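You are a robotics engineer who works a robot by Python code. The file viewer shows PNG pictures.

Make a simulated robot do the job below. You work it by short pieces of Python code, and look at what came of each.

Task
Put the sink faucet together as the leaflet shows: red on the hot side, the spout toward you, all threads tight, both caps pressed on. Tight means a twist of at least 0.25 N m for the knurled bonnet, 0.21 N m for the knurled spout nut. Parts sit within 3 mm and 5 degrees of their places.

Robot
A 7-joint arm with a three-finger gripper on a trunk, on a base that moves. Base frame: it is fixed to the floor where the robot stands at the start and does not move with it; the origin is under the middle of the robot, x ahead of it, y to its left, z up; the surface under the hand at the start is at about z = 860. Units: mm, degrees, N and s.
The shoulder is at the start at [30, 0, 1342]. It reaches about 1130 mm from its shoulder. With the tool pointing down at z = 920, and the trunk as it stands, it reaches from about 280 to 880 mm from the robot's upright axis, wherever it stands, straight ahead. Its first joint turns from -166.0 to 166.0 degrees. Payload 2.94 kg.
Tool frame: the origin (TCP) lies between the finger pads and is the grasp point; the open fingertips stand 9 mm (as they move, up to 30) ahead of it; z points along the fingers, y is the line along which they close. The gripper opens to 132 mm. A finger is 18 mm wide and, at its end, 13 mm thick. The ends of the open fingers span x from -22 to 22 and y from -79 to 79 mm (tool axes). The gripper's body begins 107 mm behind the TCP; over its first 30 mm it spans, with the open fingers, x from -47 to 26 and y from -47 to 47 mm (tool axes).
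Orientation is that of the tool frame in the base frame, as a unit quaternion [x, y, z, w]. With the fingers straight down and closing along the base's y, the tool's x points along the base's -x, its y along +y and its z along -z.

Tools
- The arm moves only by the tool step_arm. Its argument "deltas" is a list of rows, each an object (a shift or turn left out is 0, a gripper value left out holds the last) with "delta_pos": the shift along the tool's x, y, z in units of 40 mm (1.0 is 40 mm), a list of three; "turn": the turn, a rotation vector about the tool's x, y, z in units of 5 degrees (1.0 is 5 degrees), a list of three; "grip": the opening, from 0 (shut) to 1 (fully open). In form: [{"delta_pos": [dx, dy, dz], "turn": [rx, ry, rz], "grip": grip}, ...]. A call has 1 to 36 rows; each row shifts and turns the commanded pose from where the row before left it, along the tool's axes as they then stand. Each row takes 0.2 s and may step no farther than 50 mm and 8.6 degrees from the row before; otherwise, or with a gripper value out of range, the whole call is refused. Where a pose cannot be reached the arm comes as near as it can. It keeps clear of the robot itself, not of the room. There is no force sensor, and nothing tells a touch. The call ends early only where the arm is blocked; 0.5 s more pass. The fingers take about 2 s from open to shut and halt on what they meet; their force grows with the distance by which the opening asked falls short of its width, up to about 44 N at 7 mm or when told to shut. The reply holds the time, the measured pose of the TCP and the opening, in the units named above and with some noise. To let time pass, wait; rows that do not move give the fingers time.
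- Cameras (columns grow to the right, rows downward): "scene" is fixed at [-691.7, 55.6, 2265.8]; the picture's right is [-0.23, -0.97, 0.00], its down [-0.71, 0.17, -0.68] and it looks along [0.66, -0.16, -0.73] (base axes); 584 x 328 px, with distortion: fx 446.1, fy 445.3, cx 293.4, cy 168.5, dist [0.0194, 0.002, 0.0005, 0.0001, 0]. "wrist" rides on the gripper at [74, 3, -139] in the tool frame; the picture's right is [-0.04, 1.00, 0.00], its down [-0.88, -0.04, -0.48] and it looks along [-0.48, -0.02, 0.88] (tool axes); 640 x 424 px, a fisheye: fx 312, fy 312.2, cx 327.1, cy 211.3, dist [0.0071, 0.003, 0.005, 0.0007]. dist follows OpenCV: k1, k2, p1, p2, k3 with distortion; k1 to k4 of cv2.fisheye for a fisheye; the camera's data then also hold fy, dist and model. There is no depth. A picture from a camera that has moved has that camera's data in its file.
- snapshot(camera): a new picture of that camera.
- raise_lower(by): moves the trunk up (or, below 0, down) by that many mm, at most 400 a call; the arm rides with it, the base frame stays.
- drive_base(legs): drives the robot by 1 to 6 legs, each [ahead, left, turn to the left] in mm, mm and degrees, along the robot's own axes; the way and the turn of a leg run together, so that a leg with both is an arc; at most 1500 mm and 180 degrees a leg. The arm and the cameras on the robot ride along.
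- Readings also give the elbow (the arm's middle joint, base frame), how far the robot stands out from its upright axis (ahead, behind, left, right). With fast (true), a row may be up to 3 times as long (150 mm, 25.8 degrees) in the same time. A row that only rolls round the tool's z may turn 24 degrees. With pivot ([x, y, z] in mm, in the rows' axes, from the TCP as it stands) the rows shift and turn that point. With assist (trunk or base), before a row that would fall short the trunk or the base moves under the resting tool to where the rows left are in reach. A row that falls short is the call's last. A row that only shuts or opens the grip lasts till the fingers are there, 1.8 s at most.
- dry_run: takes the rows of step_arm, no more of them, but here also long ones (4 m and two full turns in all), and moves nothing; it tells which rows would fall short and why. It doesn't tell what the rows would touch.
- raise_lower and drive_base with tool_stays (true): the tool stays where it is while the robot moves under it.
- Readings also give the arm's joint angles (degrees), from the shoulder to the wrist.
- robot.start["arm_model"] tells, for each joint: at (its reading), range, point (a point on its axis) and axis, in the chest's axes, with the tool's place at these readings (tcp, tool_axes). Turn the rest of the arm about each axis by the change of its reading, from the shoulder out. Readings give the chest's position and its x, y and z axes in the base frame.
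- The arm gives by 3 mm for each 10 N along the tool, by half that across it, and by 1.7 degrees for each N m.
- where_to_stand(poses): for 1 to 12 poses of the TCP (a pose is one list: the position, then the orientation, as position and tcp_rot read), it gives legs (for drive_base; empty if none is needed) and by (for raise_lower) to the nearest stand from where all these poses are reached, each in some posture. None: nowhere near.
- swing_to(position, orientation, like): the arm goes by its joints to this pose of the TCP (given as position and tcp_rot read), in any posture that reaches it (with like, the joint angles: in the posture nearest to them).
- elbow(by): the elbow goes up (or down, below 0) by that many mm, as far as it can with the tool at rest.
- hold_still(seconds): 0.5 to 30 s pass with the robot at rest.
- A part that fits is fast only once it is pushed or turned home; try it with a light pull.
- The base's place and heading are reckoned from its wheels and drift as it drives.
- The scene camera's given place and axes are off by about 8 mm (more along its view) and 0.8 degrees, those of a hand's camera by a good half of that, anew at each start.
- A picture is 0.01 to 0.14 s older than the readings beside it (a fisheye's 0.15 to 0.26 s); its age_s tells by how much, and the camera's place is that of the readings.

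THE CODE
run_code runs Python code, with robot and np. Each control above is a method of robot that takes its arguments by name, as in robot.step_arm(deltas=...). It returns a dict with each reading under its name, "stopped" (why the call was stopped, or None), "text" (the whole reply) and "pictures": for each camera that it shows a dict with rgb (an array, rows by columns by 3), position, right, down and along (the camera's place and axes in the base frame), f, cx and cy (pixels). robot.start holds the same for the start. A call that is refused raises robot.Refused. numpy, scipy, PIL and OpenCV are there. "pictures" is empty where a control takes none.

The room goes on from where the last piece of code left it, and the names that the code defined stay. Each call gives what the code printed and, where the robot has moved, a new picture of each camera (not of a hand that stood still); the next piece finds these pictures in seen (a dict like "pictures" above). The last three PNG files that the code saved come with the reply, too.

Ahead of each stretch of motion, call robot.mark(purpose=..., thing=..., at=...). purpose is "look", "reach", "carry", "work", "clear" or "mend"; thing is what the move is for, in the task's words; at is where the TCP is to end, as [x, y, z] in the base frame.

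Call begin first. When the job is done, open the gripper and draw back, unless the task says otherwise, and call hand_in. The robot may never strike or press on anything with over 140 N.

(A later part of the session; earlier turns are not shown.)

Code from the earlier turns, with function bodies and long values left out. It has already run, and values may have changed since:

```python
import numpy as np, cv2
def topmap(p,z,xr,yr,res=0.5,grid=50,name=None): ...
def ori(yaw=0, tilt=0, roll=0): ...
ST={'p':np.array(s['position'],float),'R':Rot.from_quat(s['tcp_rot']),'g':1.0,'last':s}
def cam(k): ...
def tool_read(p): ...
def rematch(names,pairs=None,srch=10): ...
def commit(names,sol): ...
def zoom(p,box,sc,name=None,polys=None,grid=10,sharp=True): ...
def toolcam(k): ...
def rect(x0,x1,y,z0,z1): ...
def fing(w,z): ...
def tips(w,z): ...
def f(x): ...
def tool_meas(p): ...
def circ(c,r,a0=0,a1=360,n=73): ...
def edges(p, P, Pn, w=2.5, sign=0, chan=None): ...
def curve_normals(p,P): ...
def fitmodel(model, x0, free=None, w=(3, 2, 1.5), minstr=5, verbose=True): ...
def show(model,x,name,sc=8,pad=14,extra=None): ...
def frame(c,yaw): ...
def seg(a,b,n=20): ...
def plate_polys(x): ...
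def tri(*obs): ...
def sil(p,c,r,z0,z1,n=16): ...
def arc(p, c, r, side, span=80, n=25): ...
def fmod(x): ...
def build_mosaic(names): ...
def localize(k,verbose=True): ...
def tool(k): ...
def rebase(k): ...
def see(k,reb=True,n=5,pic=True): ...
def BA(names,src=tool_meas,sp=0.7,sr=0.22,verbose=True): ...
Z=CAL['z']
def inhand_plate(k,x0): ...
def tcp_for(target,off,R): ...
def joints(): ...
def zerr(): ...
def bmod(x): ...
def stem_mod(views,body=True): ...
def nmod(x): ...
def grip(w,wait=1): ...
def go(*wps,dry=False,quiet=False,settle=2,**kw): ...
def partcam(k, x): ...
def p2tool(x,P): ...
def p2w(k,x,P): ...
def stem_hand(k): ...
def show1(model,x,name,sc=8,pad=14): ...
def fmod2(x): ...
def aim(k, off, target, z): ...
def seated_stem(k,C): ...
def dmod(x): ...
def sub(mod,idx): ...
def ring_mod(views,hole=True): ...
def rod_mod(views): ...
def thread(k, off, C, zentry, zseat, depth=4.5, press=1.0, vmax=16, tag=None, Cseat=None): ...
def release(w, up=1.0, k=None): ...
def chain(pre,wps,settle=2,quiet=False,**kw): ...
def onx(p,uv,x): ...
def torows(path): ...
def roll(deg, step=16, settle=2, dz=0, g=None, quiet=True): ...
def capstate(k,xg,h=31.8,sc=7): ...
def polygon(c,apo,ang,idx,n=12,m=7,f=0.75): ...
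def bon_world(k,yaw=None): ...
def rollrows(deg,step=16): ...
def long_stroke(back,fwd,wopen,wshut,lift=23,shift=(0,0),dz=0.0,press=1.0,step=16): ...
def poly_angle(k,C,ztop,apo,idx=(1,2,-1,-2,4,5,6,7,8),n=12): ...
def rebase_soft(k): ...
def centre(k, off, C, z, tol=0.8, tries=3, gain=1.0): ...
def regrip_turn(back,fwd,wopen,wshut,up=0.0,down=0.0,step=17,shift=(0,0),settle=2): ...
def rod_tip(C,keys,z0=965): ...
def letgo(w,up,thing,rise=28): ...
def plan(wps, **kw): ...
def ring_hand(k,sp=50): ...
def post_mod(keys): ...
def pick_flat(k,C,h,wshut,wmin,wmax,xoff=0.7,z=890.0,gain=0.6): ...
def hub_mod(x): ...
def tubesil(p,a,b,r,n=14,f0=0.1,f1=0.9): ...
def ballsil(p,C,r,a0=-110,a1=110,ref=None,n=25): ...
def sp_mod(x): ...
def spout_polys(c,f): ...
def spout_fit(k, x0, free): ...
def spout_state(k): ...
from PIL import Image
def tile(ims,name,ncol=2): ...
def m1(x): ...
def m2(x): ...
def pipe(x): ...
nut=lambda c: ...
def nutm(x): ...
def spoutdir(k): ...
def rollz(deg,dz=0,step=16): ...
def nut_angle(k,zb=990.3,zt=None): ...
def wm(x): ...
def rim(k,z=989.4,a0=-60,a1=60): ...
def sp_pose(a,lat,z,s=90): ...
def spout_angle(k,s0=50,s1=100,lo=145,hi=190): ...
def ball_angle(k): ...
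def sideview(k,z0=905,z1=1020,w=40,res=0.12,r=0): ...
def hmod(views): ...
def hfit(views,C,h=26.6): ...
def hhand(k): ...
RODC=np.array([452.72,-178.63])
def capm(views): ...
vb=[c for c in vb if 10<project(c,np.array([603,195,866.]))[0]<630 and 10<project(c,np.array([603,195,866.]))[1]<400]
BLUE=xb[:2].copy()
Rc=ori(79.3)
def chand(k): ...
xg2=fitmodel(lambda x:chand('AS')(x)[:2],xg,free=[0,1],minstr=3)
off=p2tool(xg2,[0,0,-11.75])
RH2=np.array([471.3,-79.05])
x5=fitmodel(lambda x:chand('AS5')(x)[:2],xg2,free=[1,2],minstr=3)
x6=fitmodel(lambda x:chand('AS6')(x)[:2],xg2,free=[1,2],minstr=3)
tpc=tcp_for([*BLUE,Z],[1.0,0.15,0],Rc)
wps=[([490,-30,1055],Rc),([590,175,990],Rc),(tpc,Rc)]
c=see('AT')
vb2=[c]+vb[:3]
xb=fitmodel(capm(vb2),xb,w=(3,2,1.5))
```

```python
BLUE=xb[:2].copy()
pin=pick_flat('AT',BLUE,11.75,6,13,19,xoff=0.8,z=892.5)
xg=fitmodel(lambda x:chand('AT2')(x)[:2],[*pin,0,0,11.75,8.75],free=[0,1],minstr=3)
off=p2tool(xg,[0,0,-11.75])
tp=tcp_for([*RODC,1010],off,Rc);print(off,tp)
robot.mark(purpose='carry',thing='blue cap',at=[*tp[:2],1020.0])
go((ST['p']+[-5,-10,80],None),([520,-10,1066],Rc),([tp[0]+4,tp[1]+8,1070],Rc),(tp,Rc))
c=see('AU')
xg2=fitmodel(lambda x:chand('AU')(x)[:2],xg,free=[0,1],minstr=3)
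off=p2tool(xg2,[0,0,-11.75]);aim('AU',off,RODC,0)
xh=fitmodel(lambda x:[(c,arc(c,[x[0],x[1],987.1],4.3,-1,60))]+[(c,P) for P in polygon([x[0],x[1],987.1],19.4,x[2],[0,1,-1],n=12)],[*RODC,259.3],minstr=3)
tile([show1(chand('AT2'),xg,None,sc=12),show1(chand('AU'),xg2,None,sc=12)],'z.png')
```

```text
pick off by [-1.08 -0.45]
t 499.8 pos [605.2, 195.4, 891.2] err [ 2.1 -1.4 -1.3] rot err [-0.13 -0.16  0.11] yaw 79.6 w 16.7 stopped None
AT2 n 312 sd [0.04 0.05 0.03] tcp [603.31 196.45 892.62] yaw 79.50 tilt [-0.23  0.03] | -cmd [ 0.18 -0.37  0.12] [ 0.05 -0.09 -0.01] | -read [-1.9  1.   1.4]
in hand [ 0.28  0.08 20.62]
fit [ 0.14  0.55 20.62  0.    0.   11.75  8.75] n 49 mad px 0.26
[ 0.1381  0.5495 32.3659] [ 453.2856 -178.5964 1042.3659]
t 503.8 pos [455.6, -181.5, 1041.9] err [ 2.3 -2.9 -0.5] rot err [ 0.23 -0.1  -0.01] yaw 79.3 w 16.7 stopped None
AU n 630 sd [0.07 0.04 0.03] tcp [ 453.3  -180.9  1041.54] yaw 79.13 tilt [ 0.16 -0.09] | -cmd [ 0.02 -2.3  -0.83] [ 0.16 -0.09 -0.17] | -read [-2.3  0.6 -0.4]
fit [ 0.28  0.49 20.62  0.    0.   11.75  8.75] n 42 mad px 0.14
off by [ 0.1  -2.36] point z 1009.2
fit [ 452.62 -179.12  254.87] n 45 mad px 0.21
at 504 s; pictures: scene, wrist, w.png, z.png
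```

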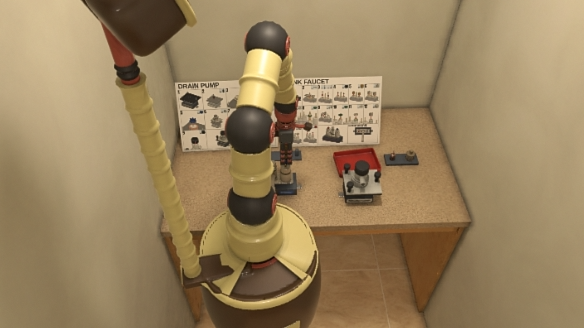

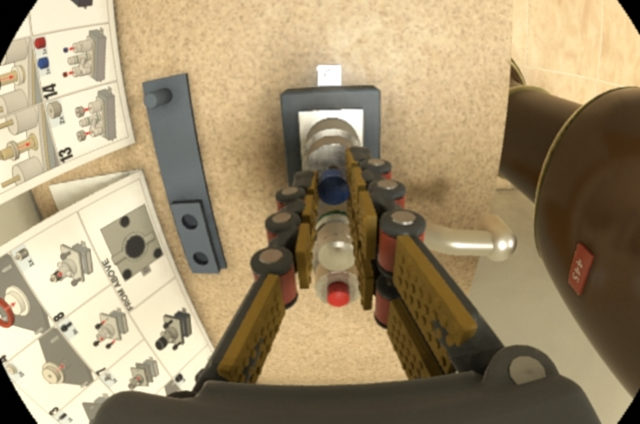

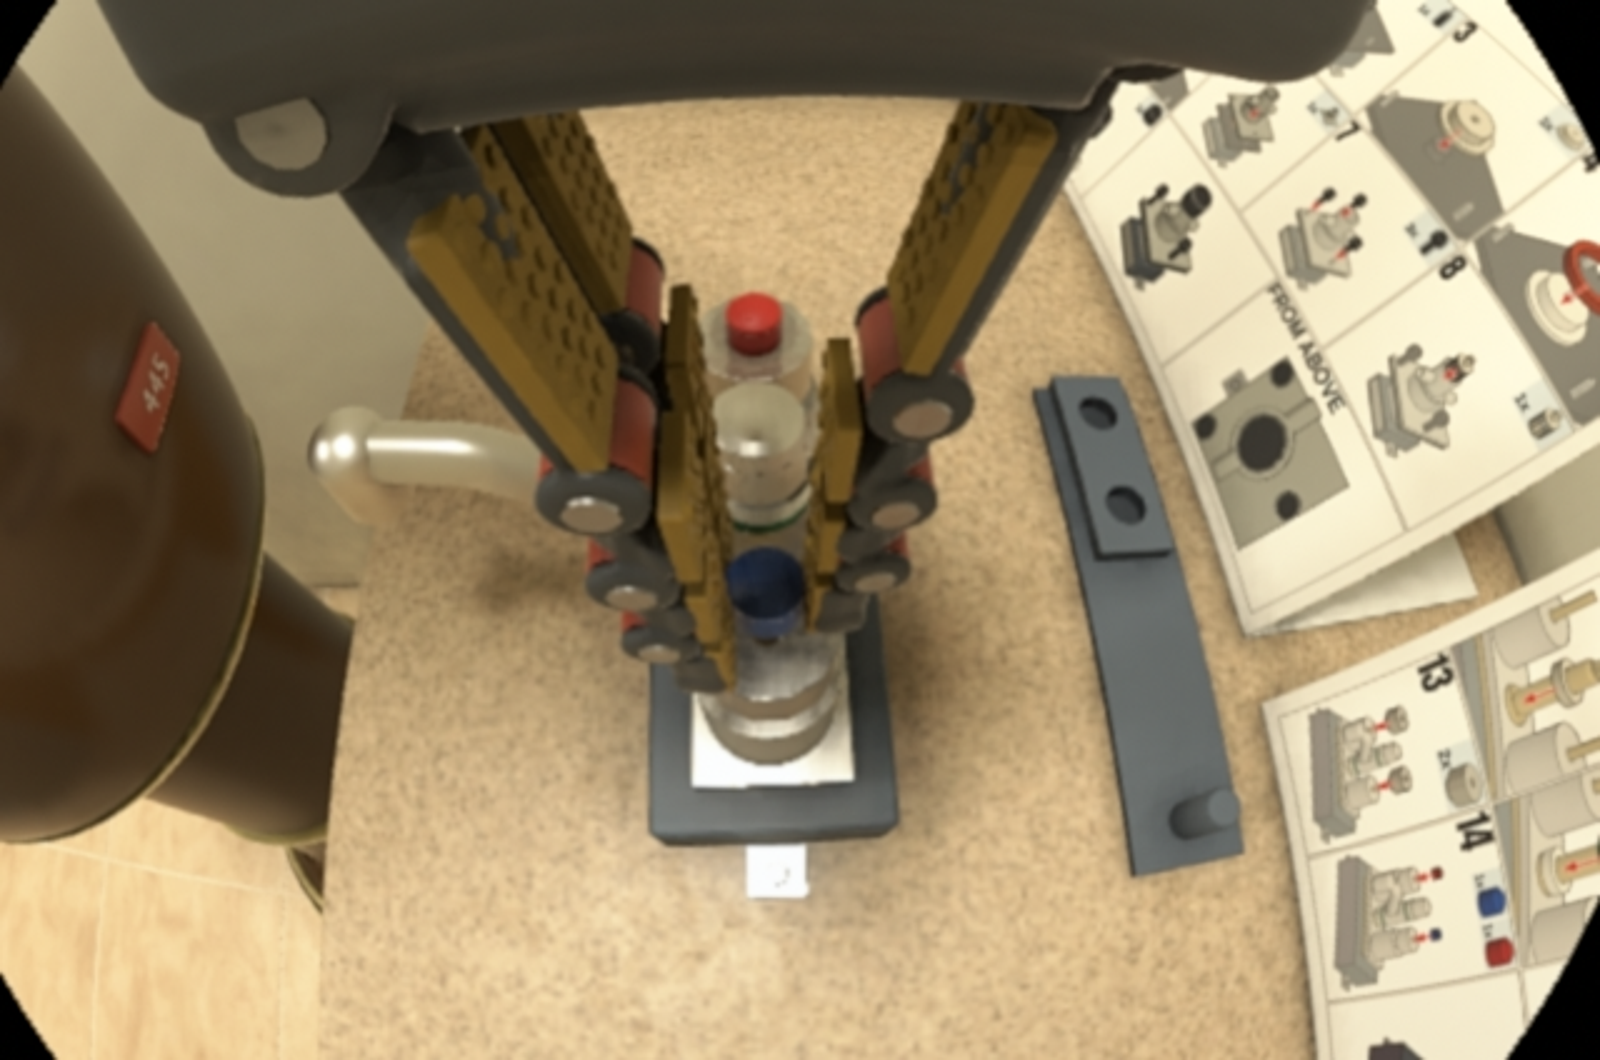

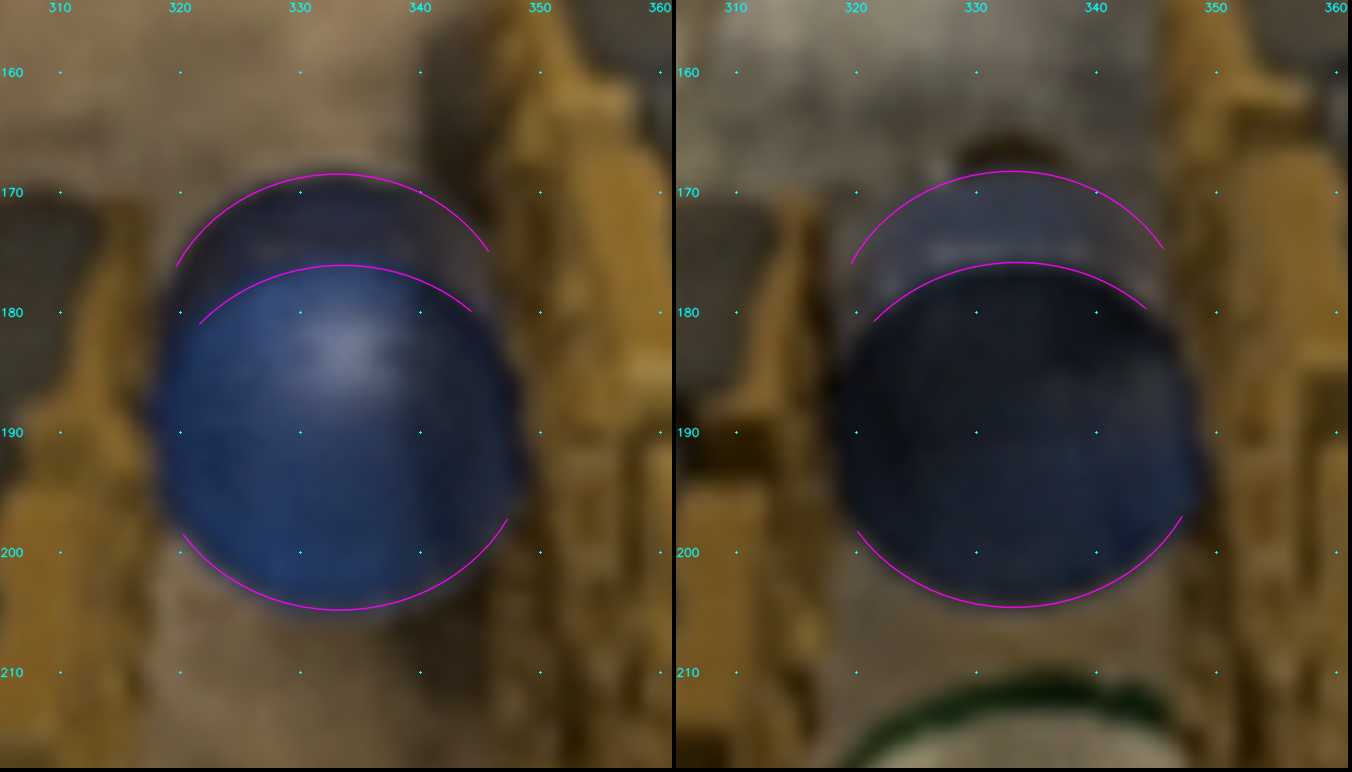

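```python
RC2=np.array([452.65,-178.8])
k,e=centre('AU',off,RC2,1000.3,tol=0.9,tries=2,gain=0.75)
if e<1.1:
    q=aim(k,off,RC2,991.5+off[2]);q[:2]=ST['p'][:2]+0.7*(q[:2]-ST['p'][:2])
    go((q,None),vmax=5,quiet=True)
    c=see('AU3',pic=False,reb=False,n=4);aim('AU3',off,RC2,0)
    fitmodel(lambda x:chand('AU3')(x)[:2],xg2,free=[0,1],minstr=3)
    tile([zoom(cam(k),(300,130,365,215),10,grid=0),zoom(c,(300,130,365,215),10,grid=0)],'z.png')
```

```text
off by [ 0.17 -2.19] point z 1009.2
AU+ n 613 sd [0.07 0.03 0.03] tcp [ 453.8  -178.02 1032.51] yaw 79.14 tilt [ 0.14 -0.09] | -cmd [ 0.63  1.23 -0.15] [-0.02  0.    0.01] | -read [-0.8  1.7 -0.8]
off by [0.67 0.68] point z 1000.1
AU++ n 615 sd [0.07 0.03 0.03] tcp [ 453.15 -178.37 1032.24] yaw 79.12 tilt [ 0.15 -0.12] | -cmd [ 0.48  1.39 -0.28] [-0.   -0.02 -0.01] | -read [-2.   2.2  0.3]
left 0.33
off by [0.03 0.33] point z 999.9
AU3 n 616 sd [0.06 0.03 0.02] tcp [ 452.47 -178.29 1023.36] yaw 79.12 tilt [ 0.12 -0.18] | -cmd [-0.18  1.7  -0.78] [-0.03 -0.08 -0.01] | -read [-1.1  1.6  0.4]
off by [-0.61  0.39] point z 991.0
fit [ 0.26  0.36 20.62  0.    0.   11.75  8.75] n 47 mad px 0.13
at 507 s; pictures: scene, wrist, z.png
```

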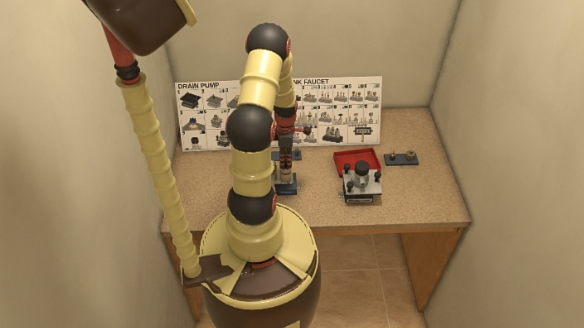

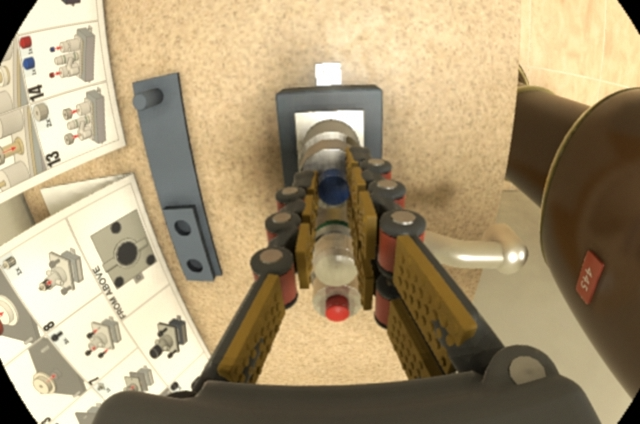

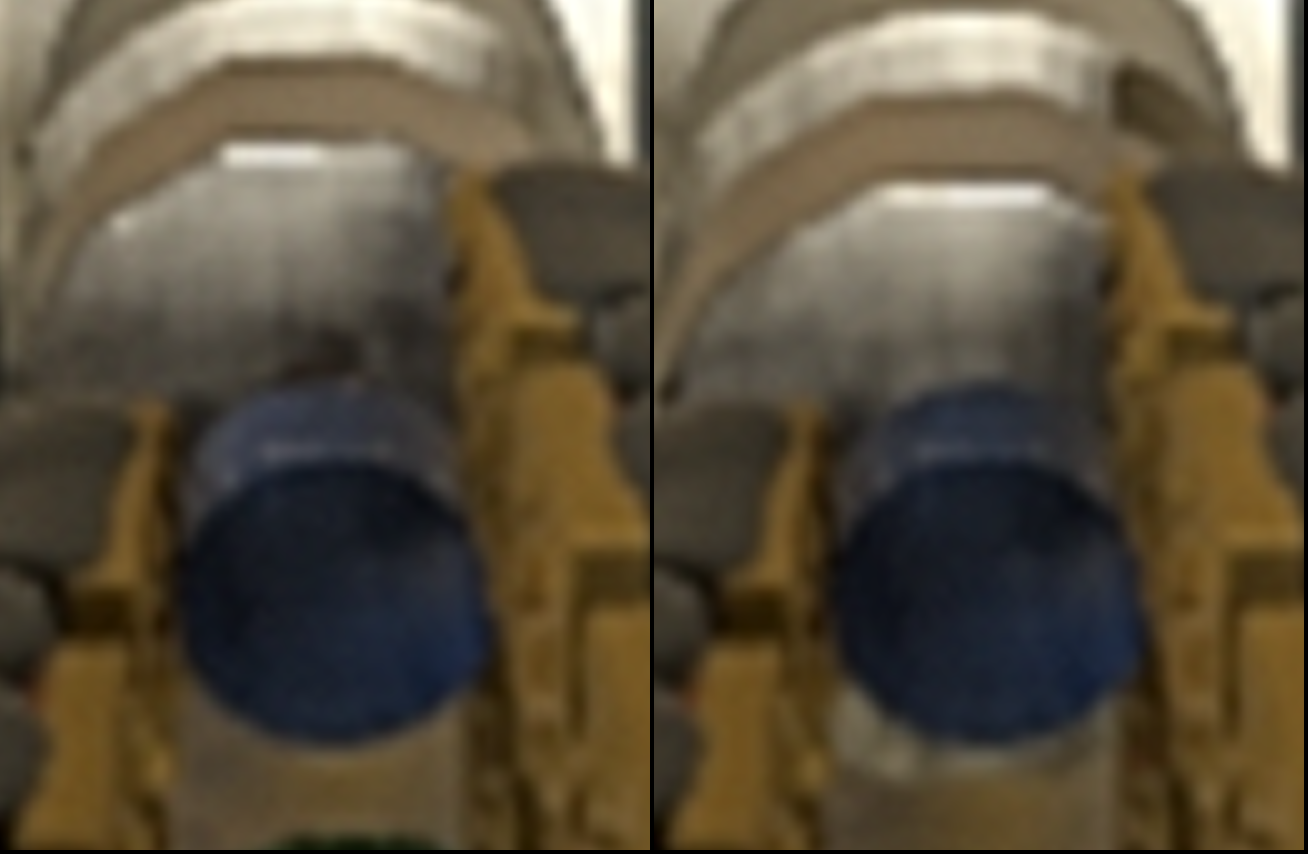

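```python
robot.mark(purpose='work',thing='blue cap',at=list(ST['p']+[0,0,-4.0]))
go((ST['p']+[0.3,-0.2,-12.8],None),vmax=4,quiet=True)
c=see('AU4',pic=False,reb=False,n=4)
x5=fitmodel(lambda x:chand('AU4')(x)[:2],xg2,free=[1,2],minstr=3);zb=p2w('AU4',x5,[0,0,-11.75]);print(zb)
if zb[2]<988.4:
    dz=tool('AU4')[1][2]-ST['p'][2]
    go((ST['p']+[0,0,dz+2.3],None),vmax=6,quiet=True)
    c=see('AU5',pic=False,reb=False,n=4)
    x6=fitmodel(lambda x:chand('AU5')(x)[:2],xg2,free=[1,2],minstr=3);print(p2w('AU5',x6,[0,0,-11.75]))
tile([zoom(cam('AU4'),(300,130,365,215),10,grid=0),zoom(c,(300,130,365,215),10,grid=0)],'z.png')
```

```text
AU4 n 616 sd [0.06 0.03 0.03] tcp [ 452.95 -178.47 1020.07] yaw 79.07 tilt [ 0.04 -0.34] | -cmd [-0.    1.72  8.73] [-0.12 -0.25 -0.06] | -read [-1.1  2.5 -0.5]
fit [ 0.28  0.5  20.63  0.    0.   11.75  8.75] n 47 mad px 0.12
[ 452.6025 -178.6305  987.6928]
AU5 n 619 sd [0.06 0.03 0.02] tcp [ 452.98 -178.49 1020.08] yaw 79.08 tilt [ 0.11 -0.31] | -cmd [ 0.03  1.7  -2.29] [-0.05 -0.21 -0.05] | -read [-0.9  2.5 -0.5]
fit [ 0.28  0.51 20.65  0.    0.   11.75  8.75] n 47 mad px 0.16
[ 452.5947 -178.6051  987.6739]
at 510 s; pictures: scene, wrist, z.png
```

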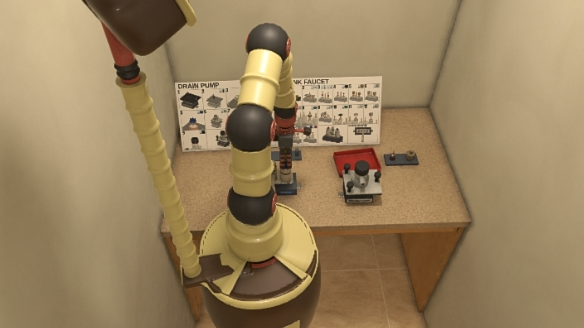

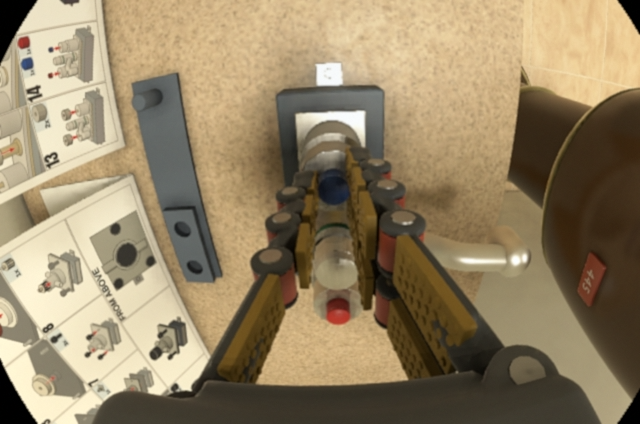

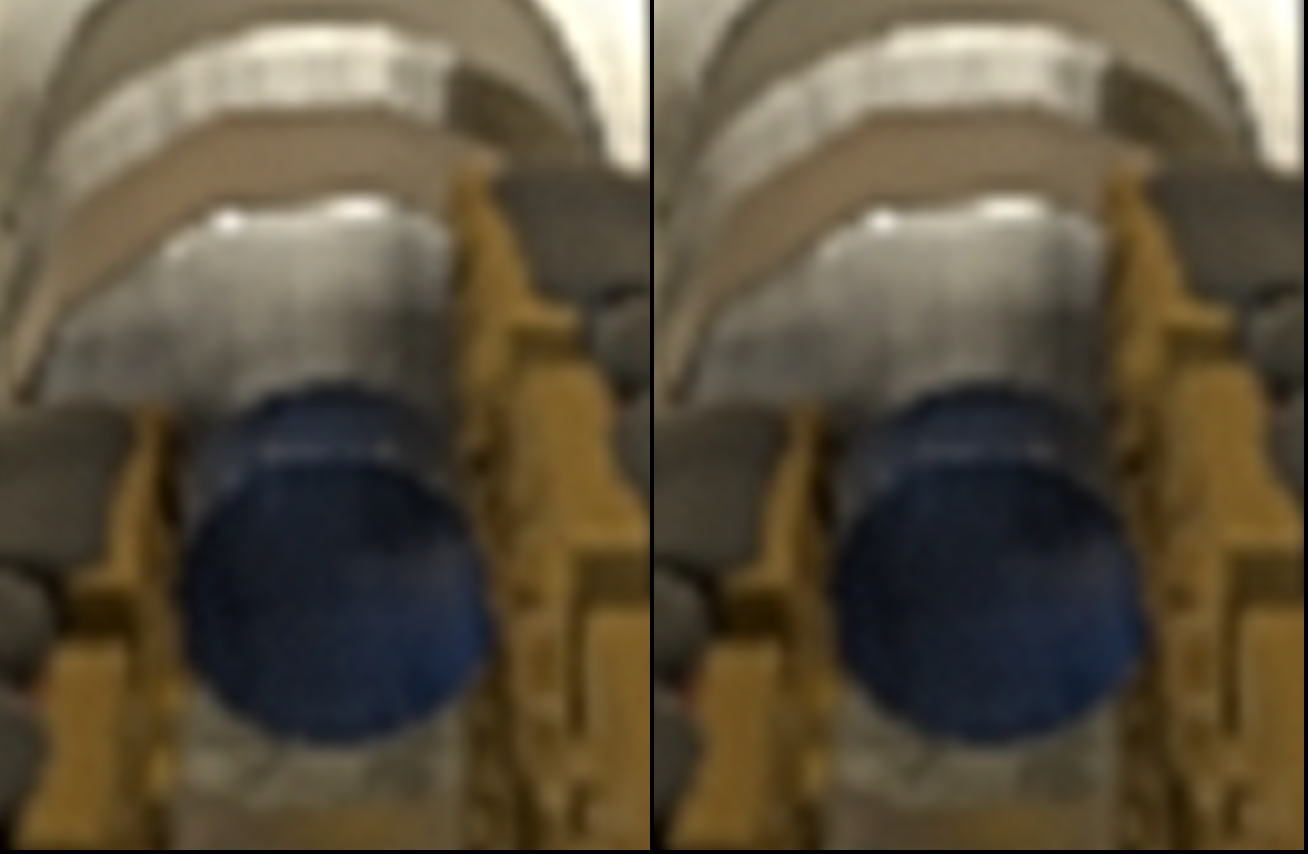

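```python
letgo(32,0,'blue cap',rise=26)
pf=np.array([335,-105,1135.])
robot.mark(purpose='clear',thing='sink faucet',at=list(pf))
go((ST['p']+[-8,3,35],ori(70)),(pf,ori(-10.7),132))
c=see('AV',n=6)
spout_angle('AV',35,100)
zoom(c,(250,130,420,290),6,'z.png',grid=0);
Image.fromarray(np.array(Image.open('z.png'))[::-1,::-1]).save('z.png')
```

```text
t 516.1 pos [335.4, -102.7, 1133.4] err [ 0.4  2.3 -1.6] rot err [-0.23  0.02  0.26] yaw -10.4 w 131.7 stopped None
AV n 1197 sd [0.04 0.03 0.02] tcp [ 334.78 -102.6  1134.38] yaw -10.51 tilt [-0.21 -0.01] | -cmd [-0.22  2.4  -0.62] [-0.21 -0.01  0.19] | -read [-0.6  0.1  1. ]
AV spout [(24.7, 167.38), (24.7, 167.38), (24.7, 167.38)]
at 516 s; pictures: scene, wrist, w.png, z.png
```

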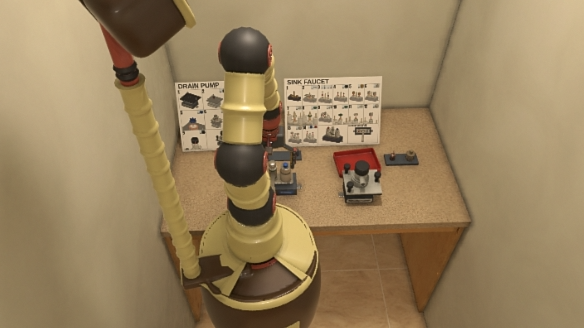

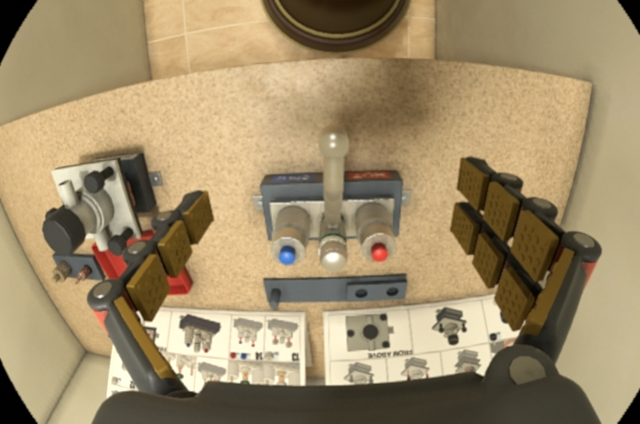

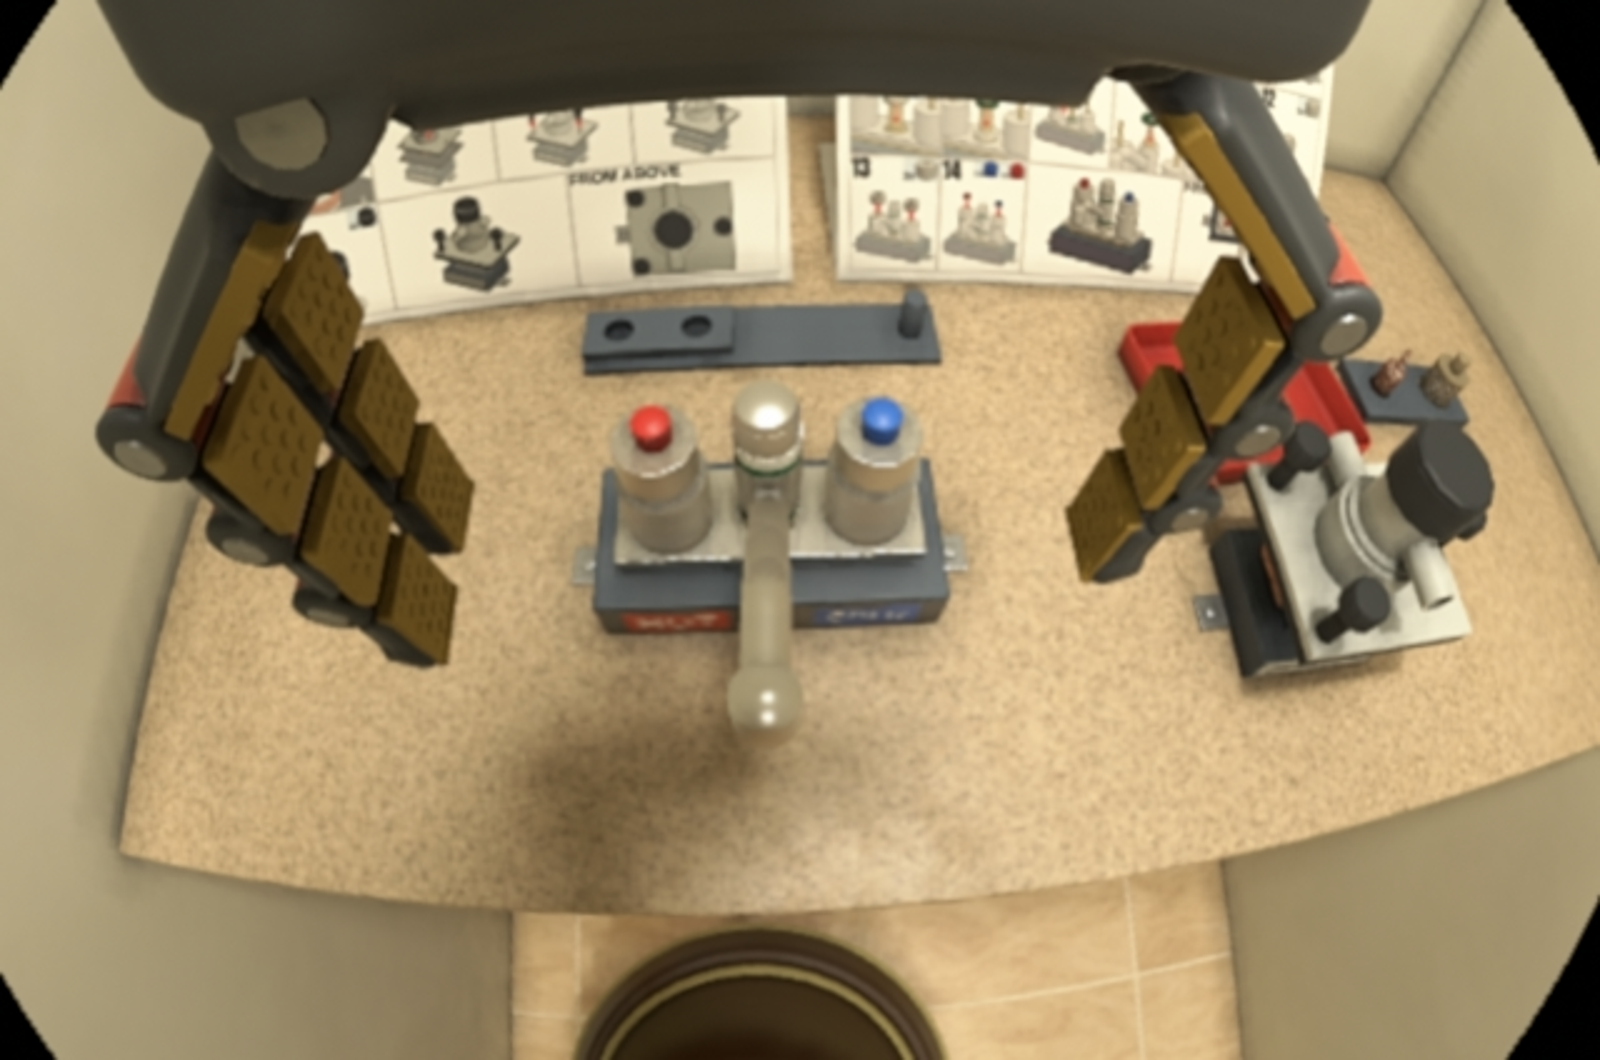

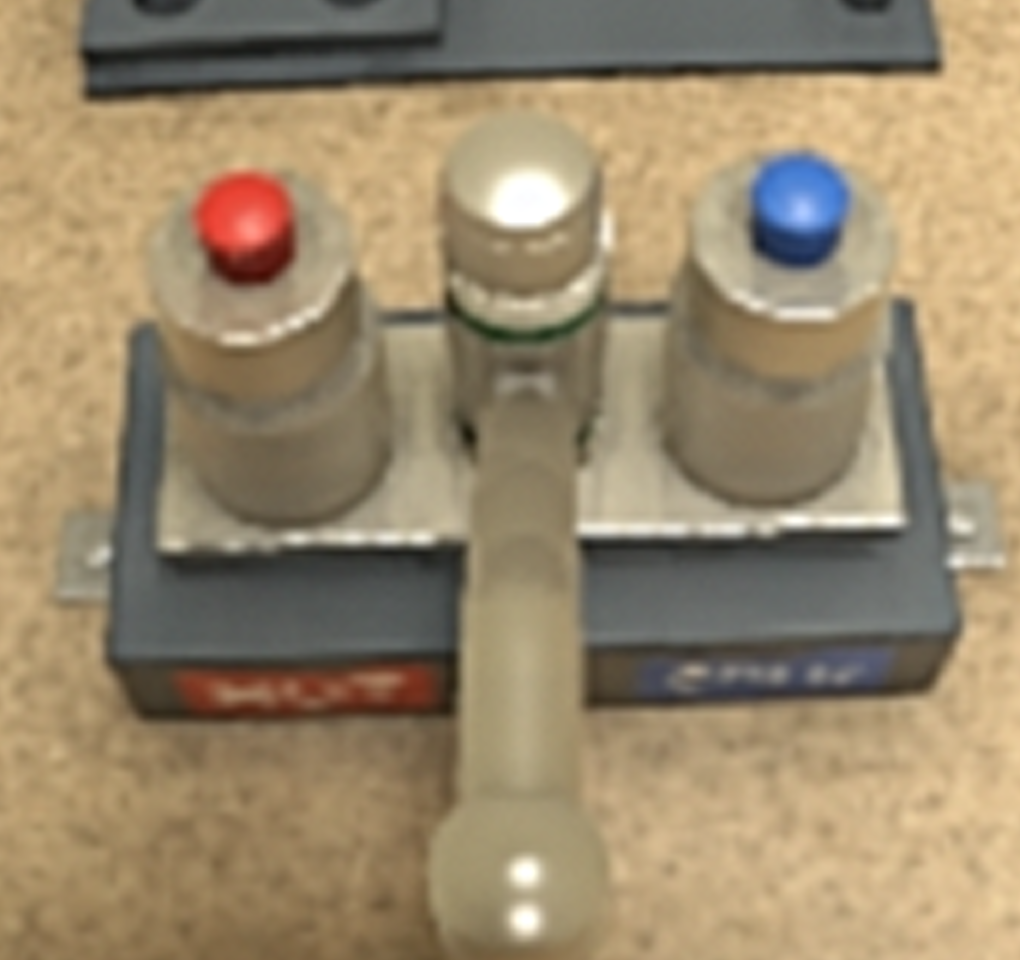

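```python
s0=robot.start['pictures']['scene']['rgb'];s1=robot.snapshot(camera='scene')['pictures']['scene']['rgb']
f=lambda s:cv2.resize(s[60:240,150:480],None,fx=4,fy=4,interpolation=cv2.INTER_CUBIC)
tile([f(s0),f(s1)],'z.png',1)
ims=[topmap(cam(k),Z+3,(380,680),(-800,-20),0.6,grid=0) for k in ['w0','AV']]
tile(ims,'z2.png',1)
```

```text
at 516 s; pictures: z.png, z2.png
```

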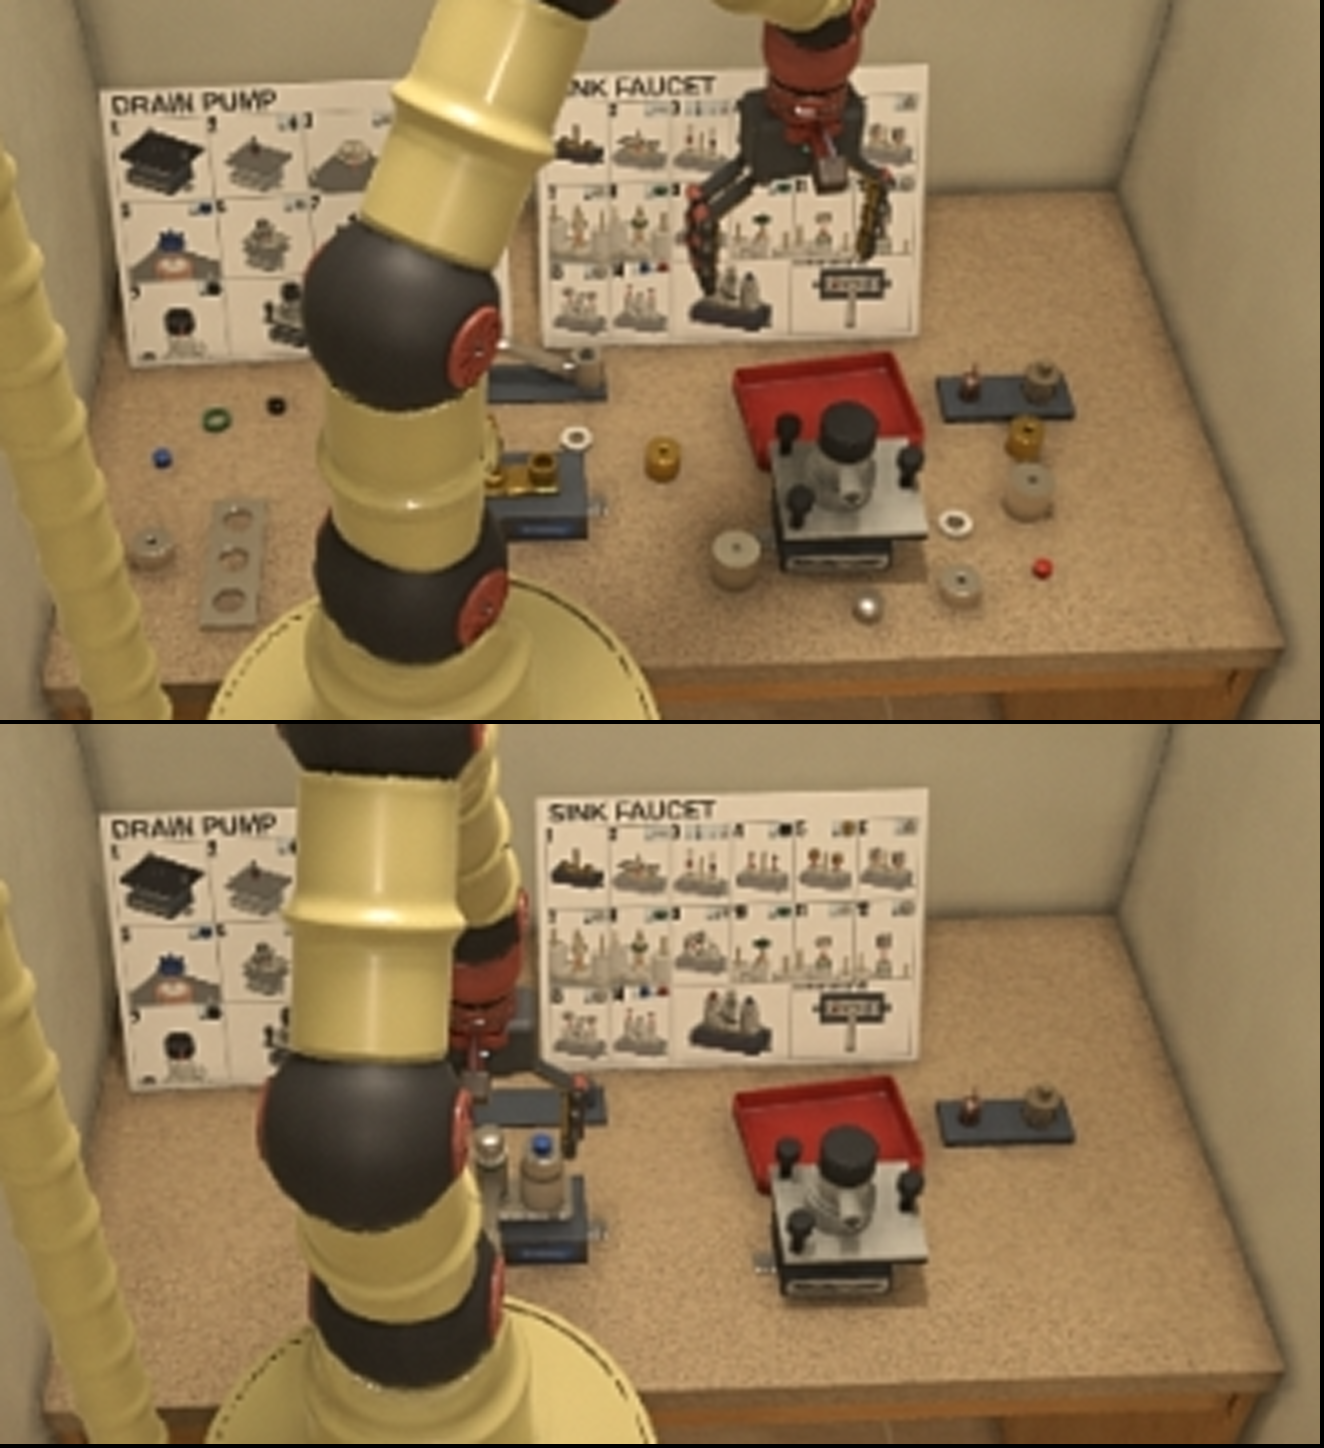

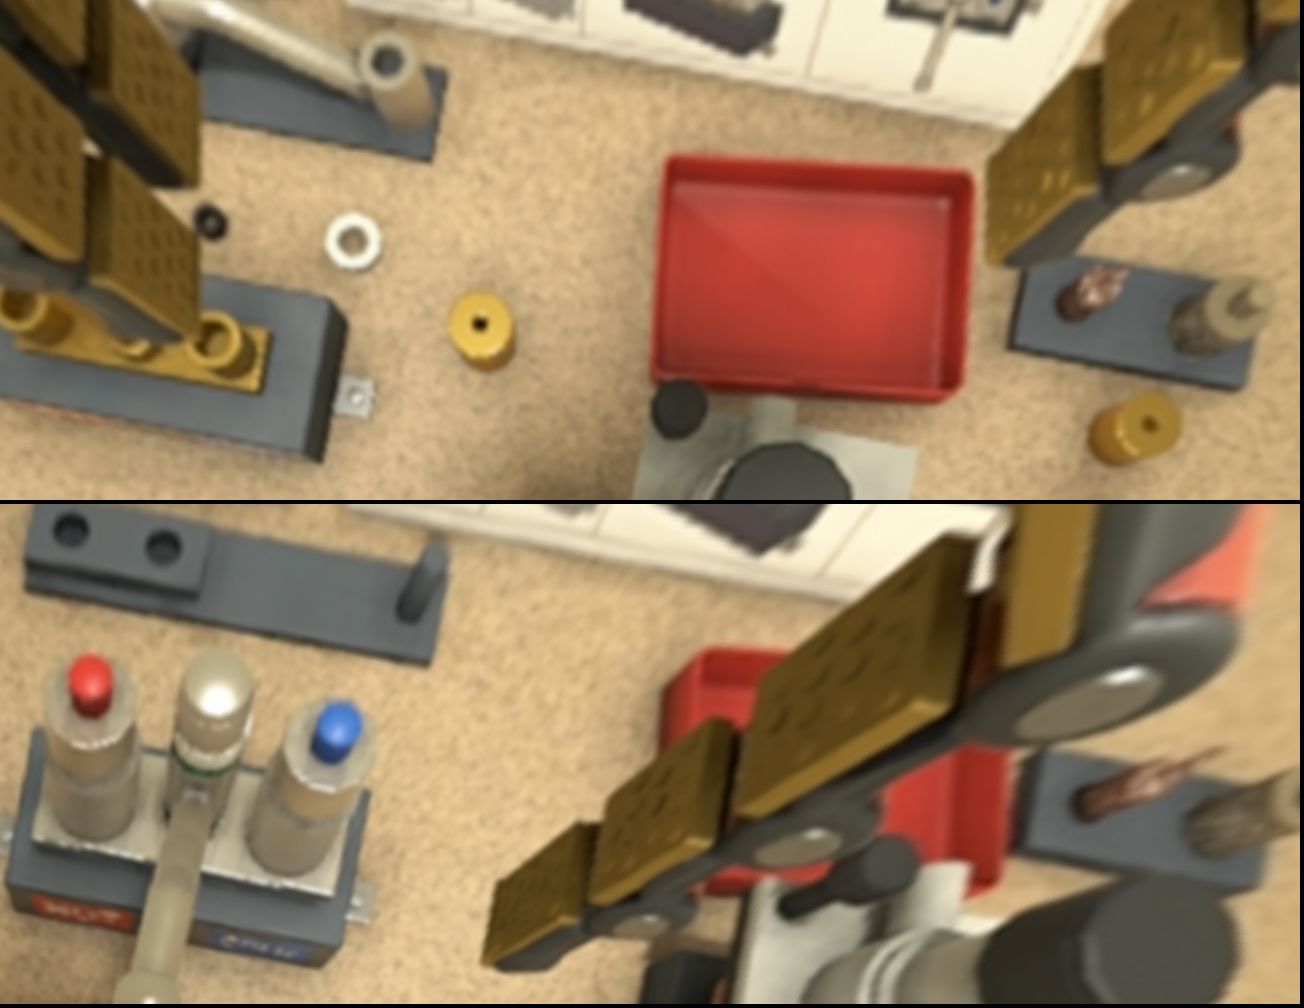

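Request:
hand_in()

```text
Handed in.
```

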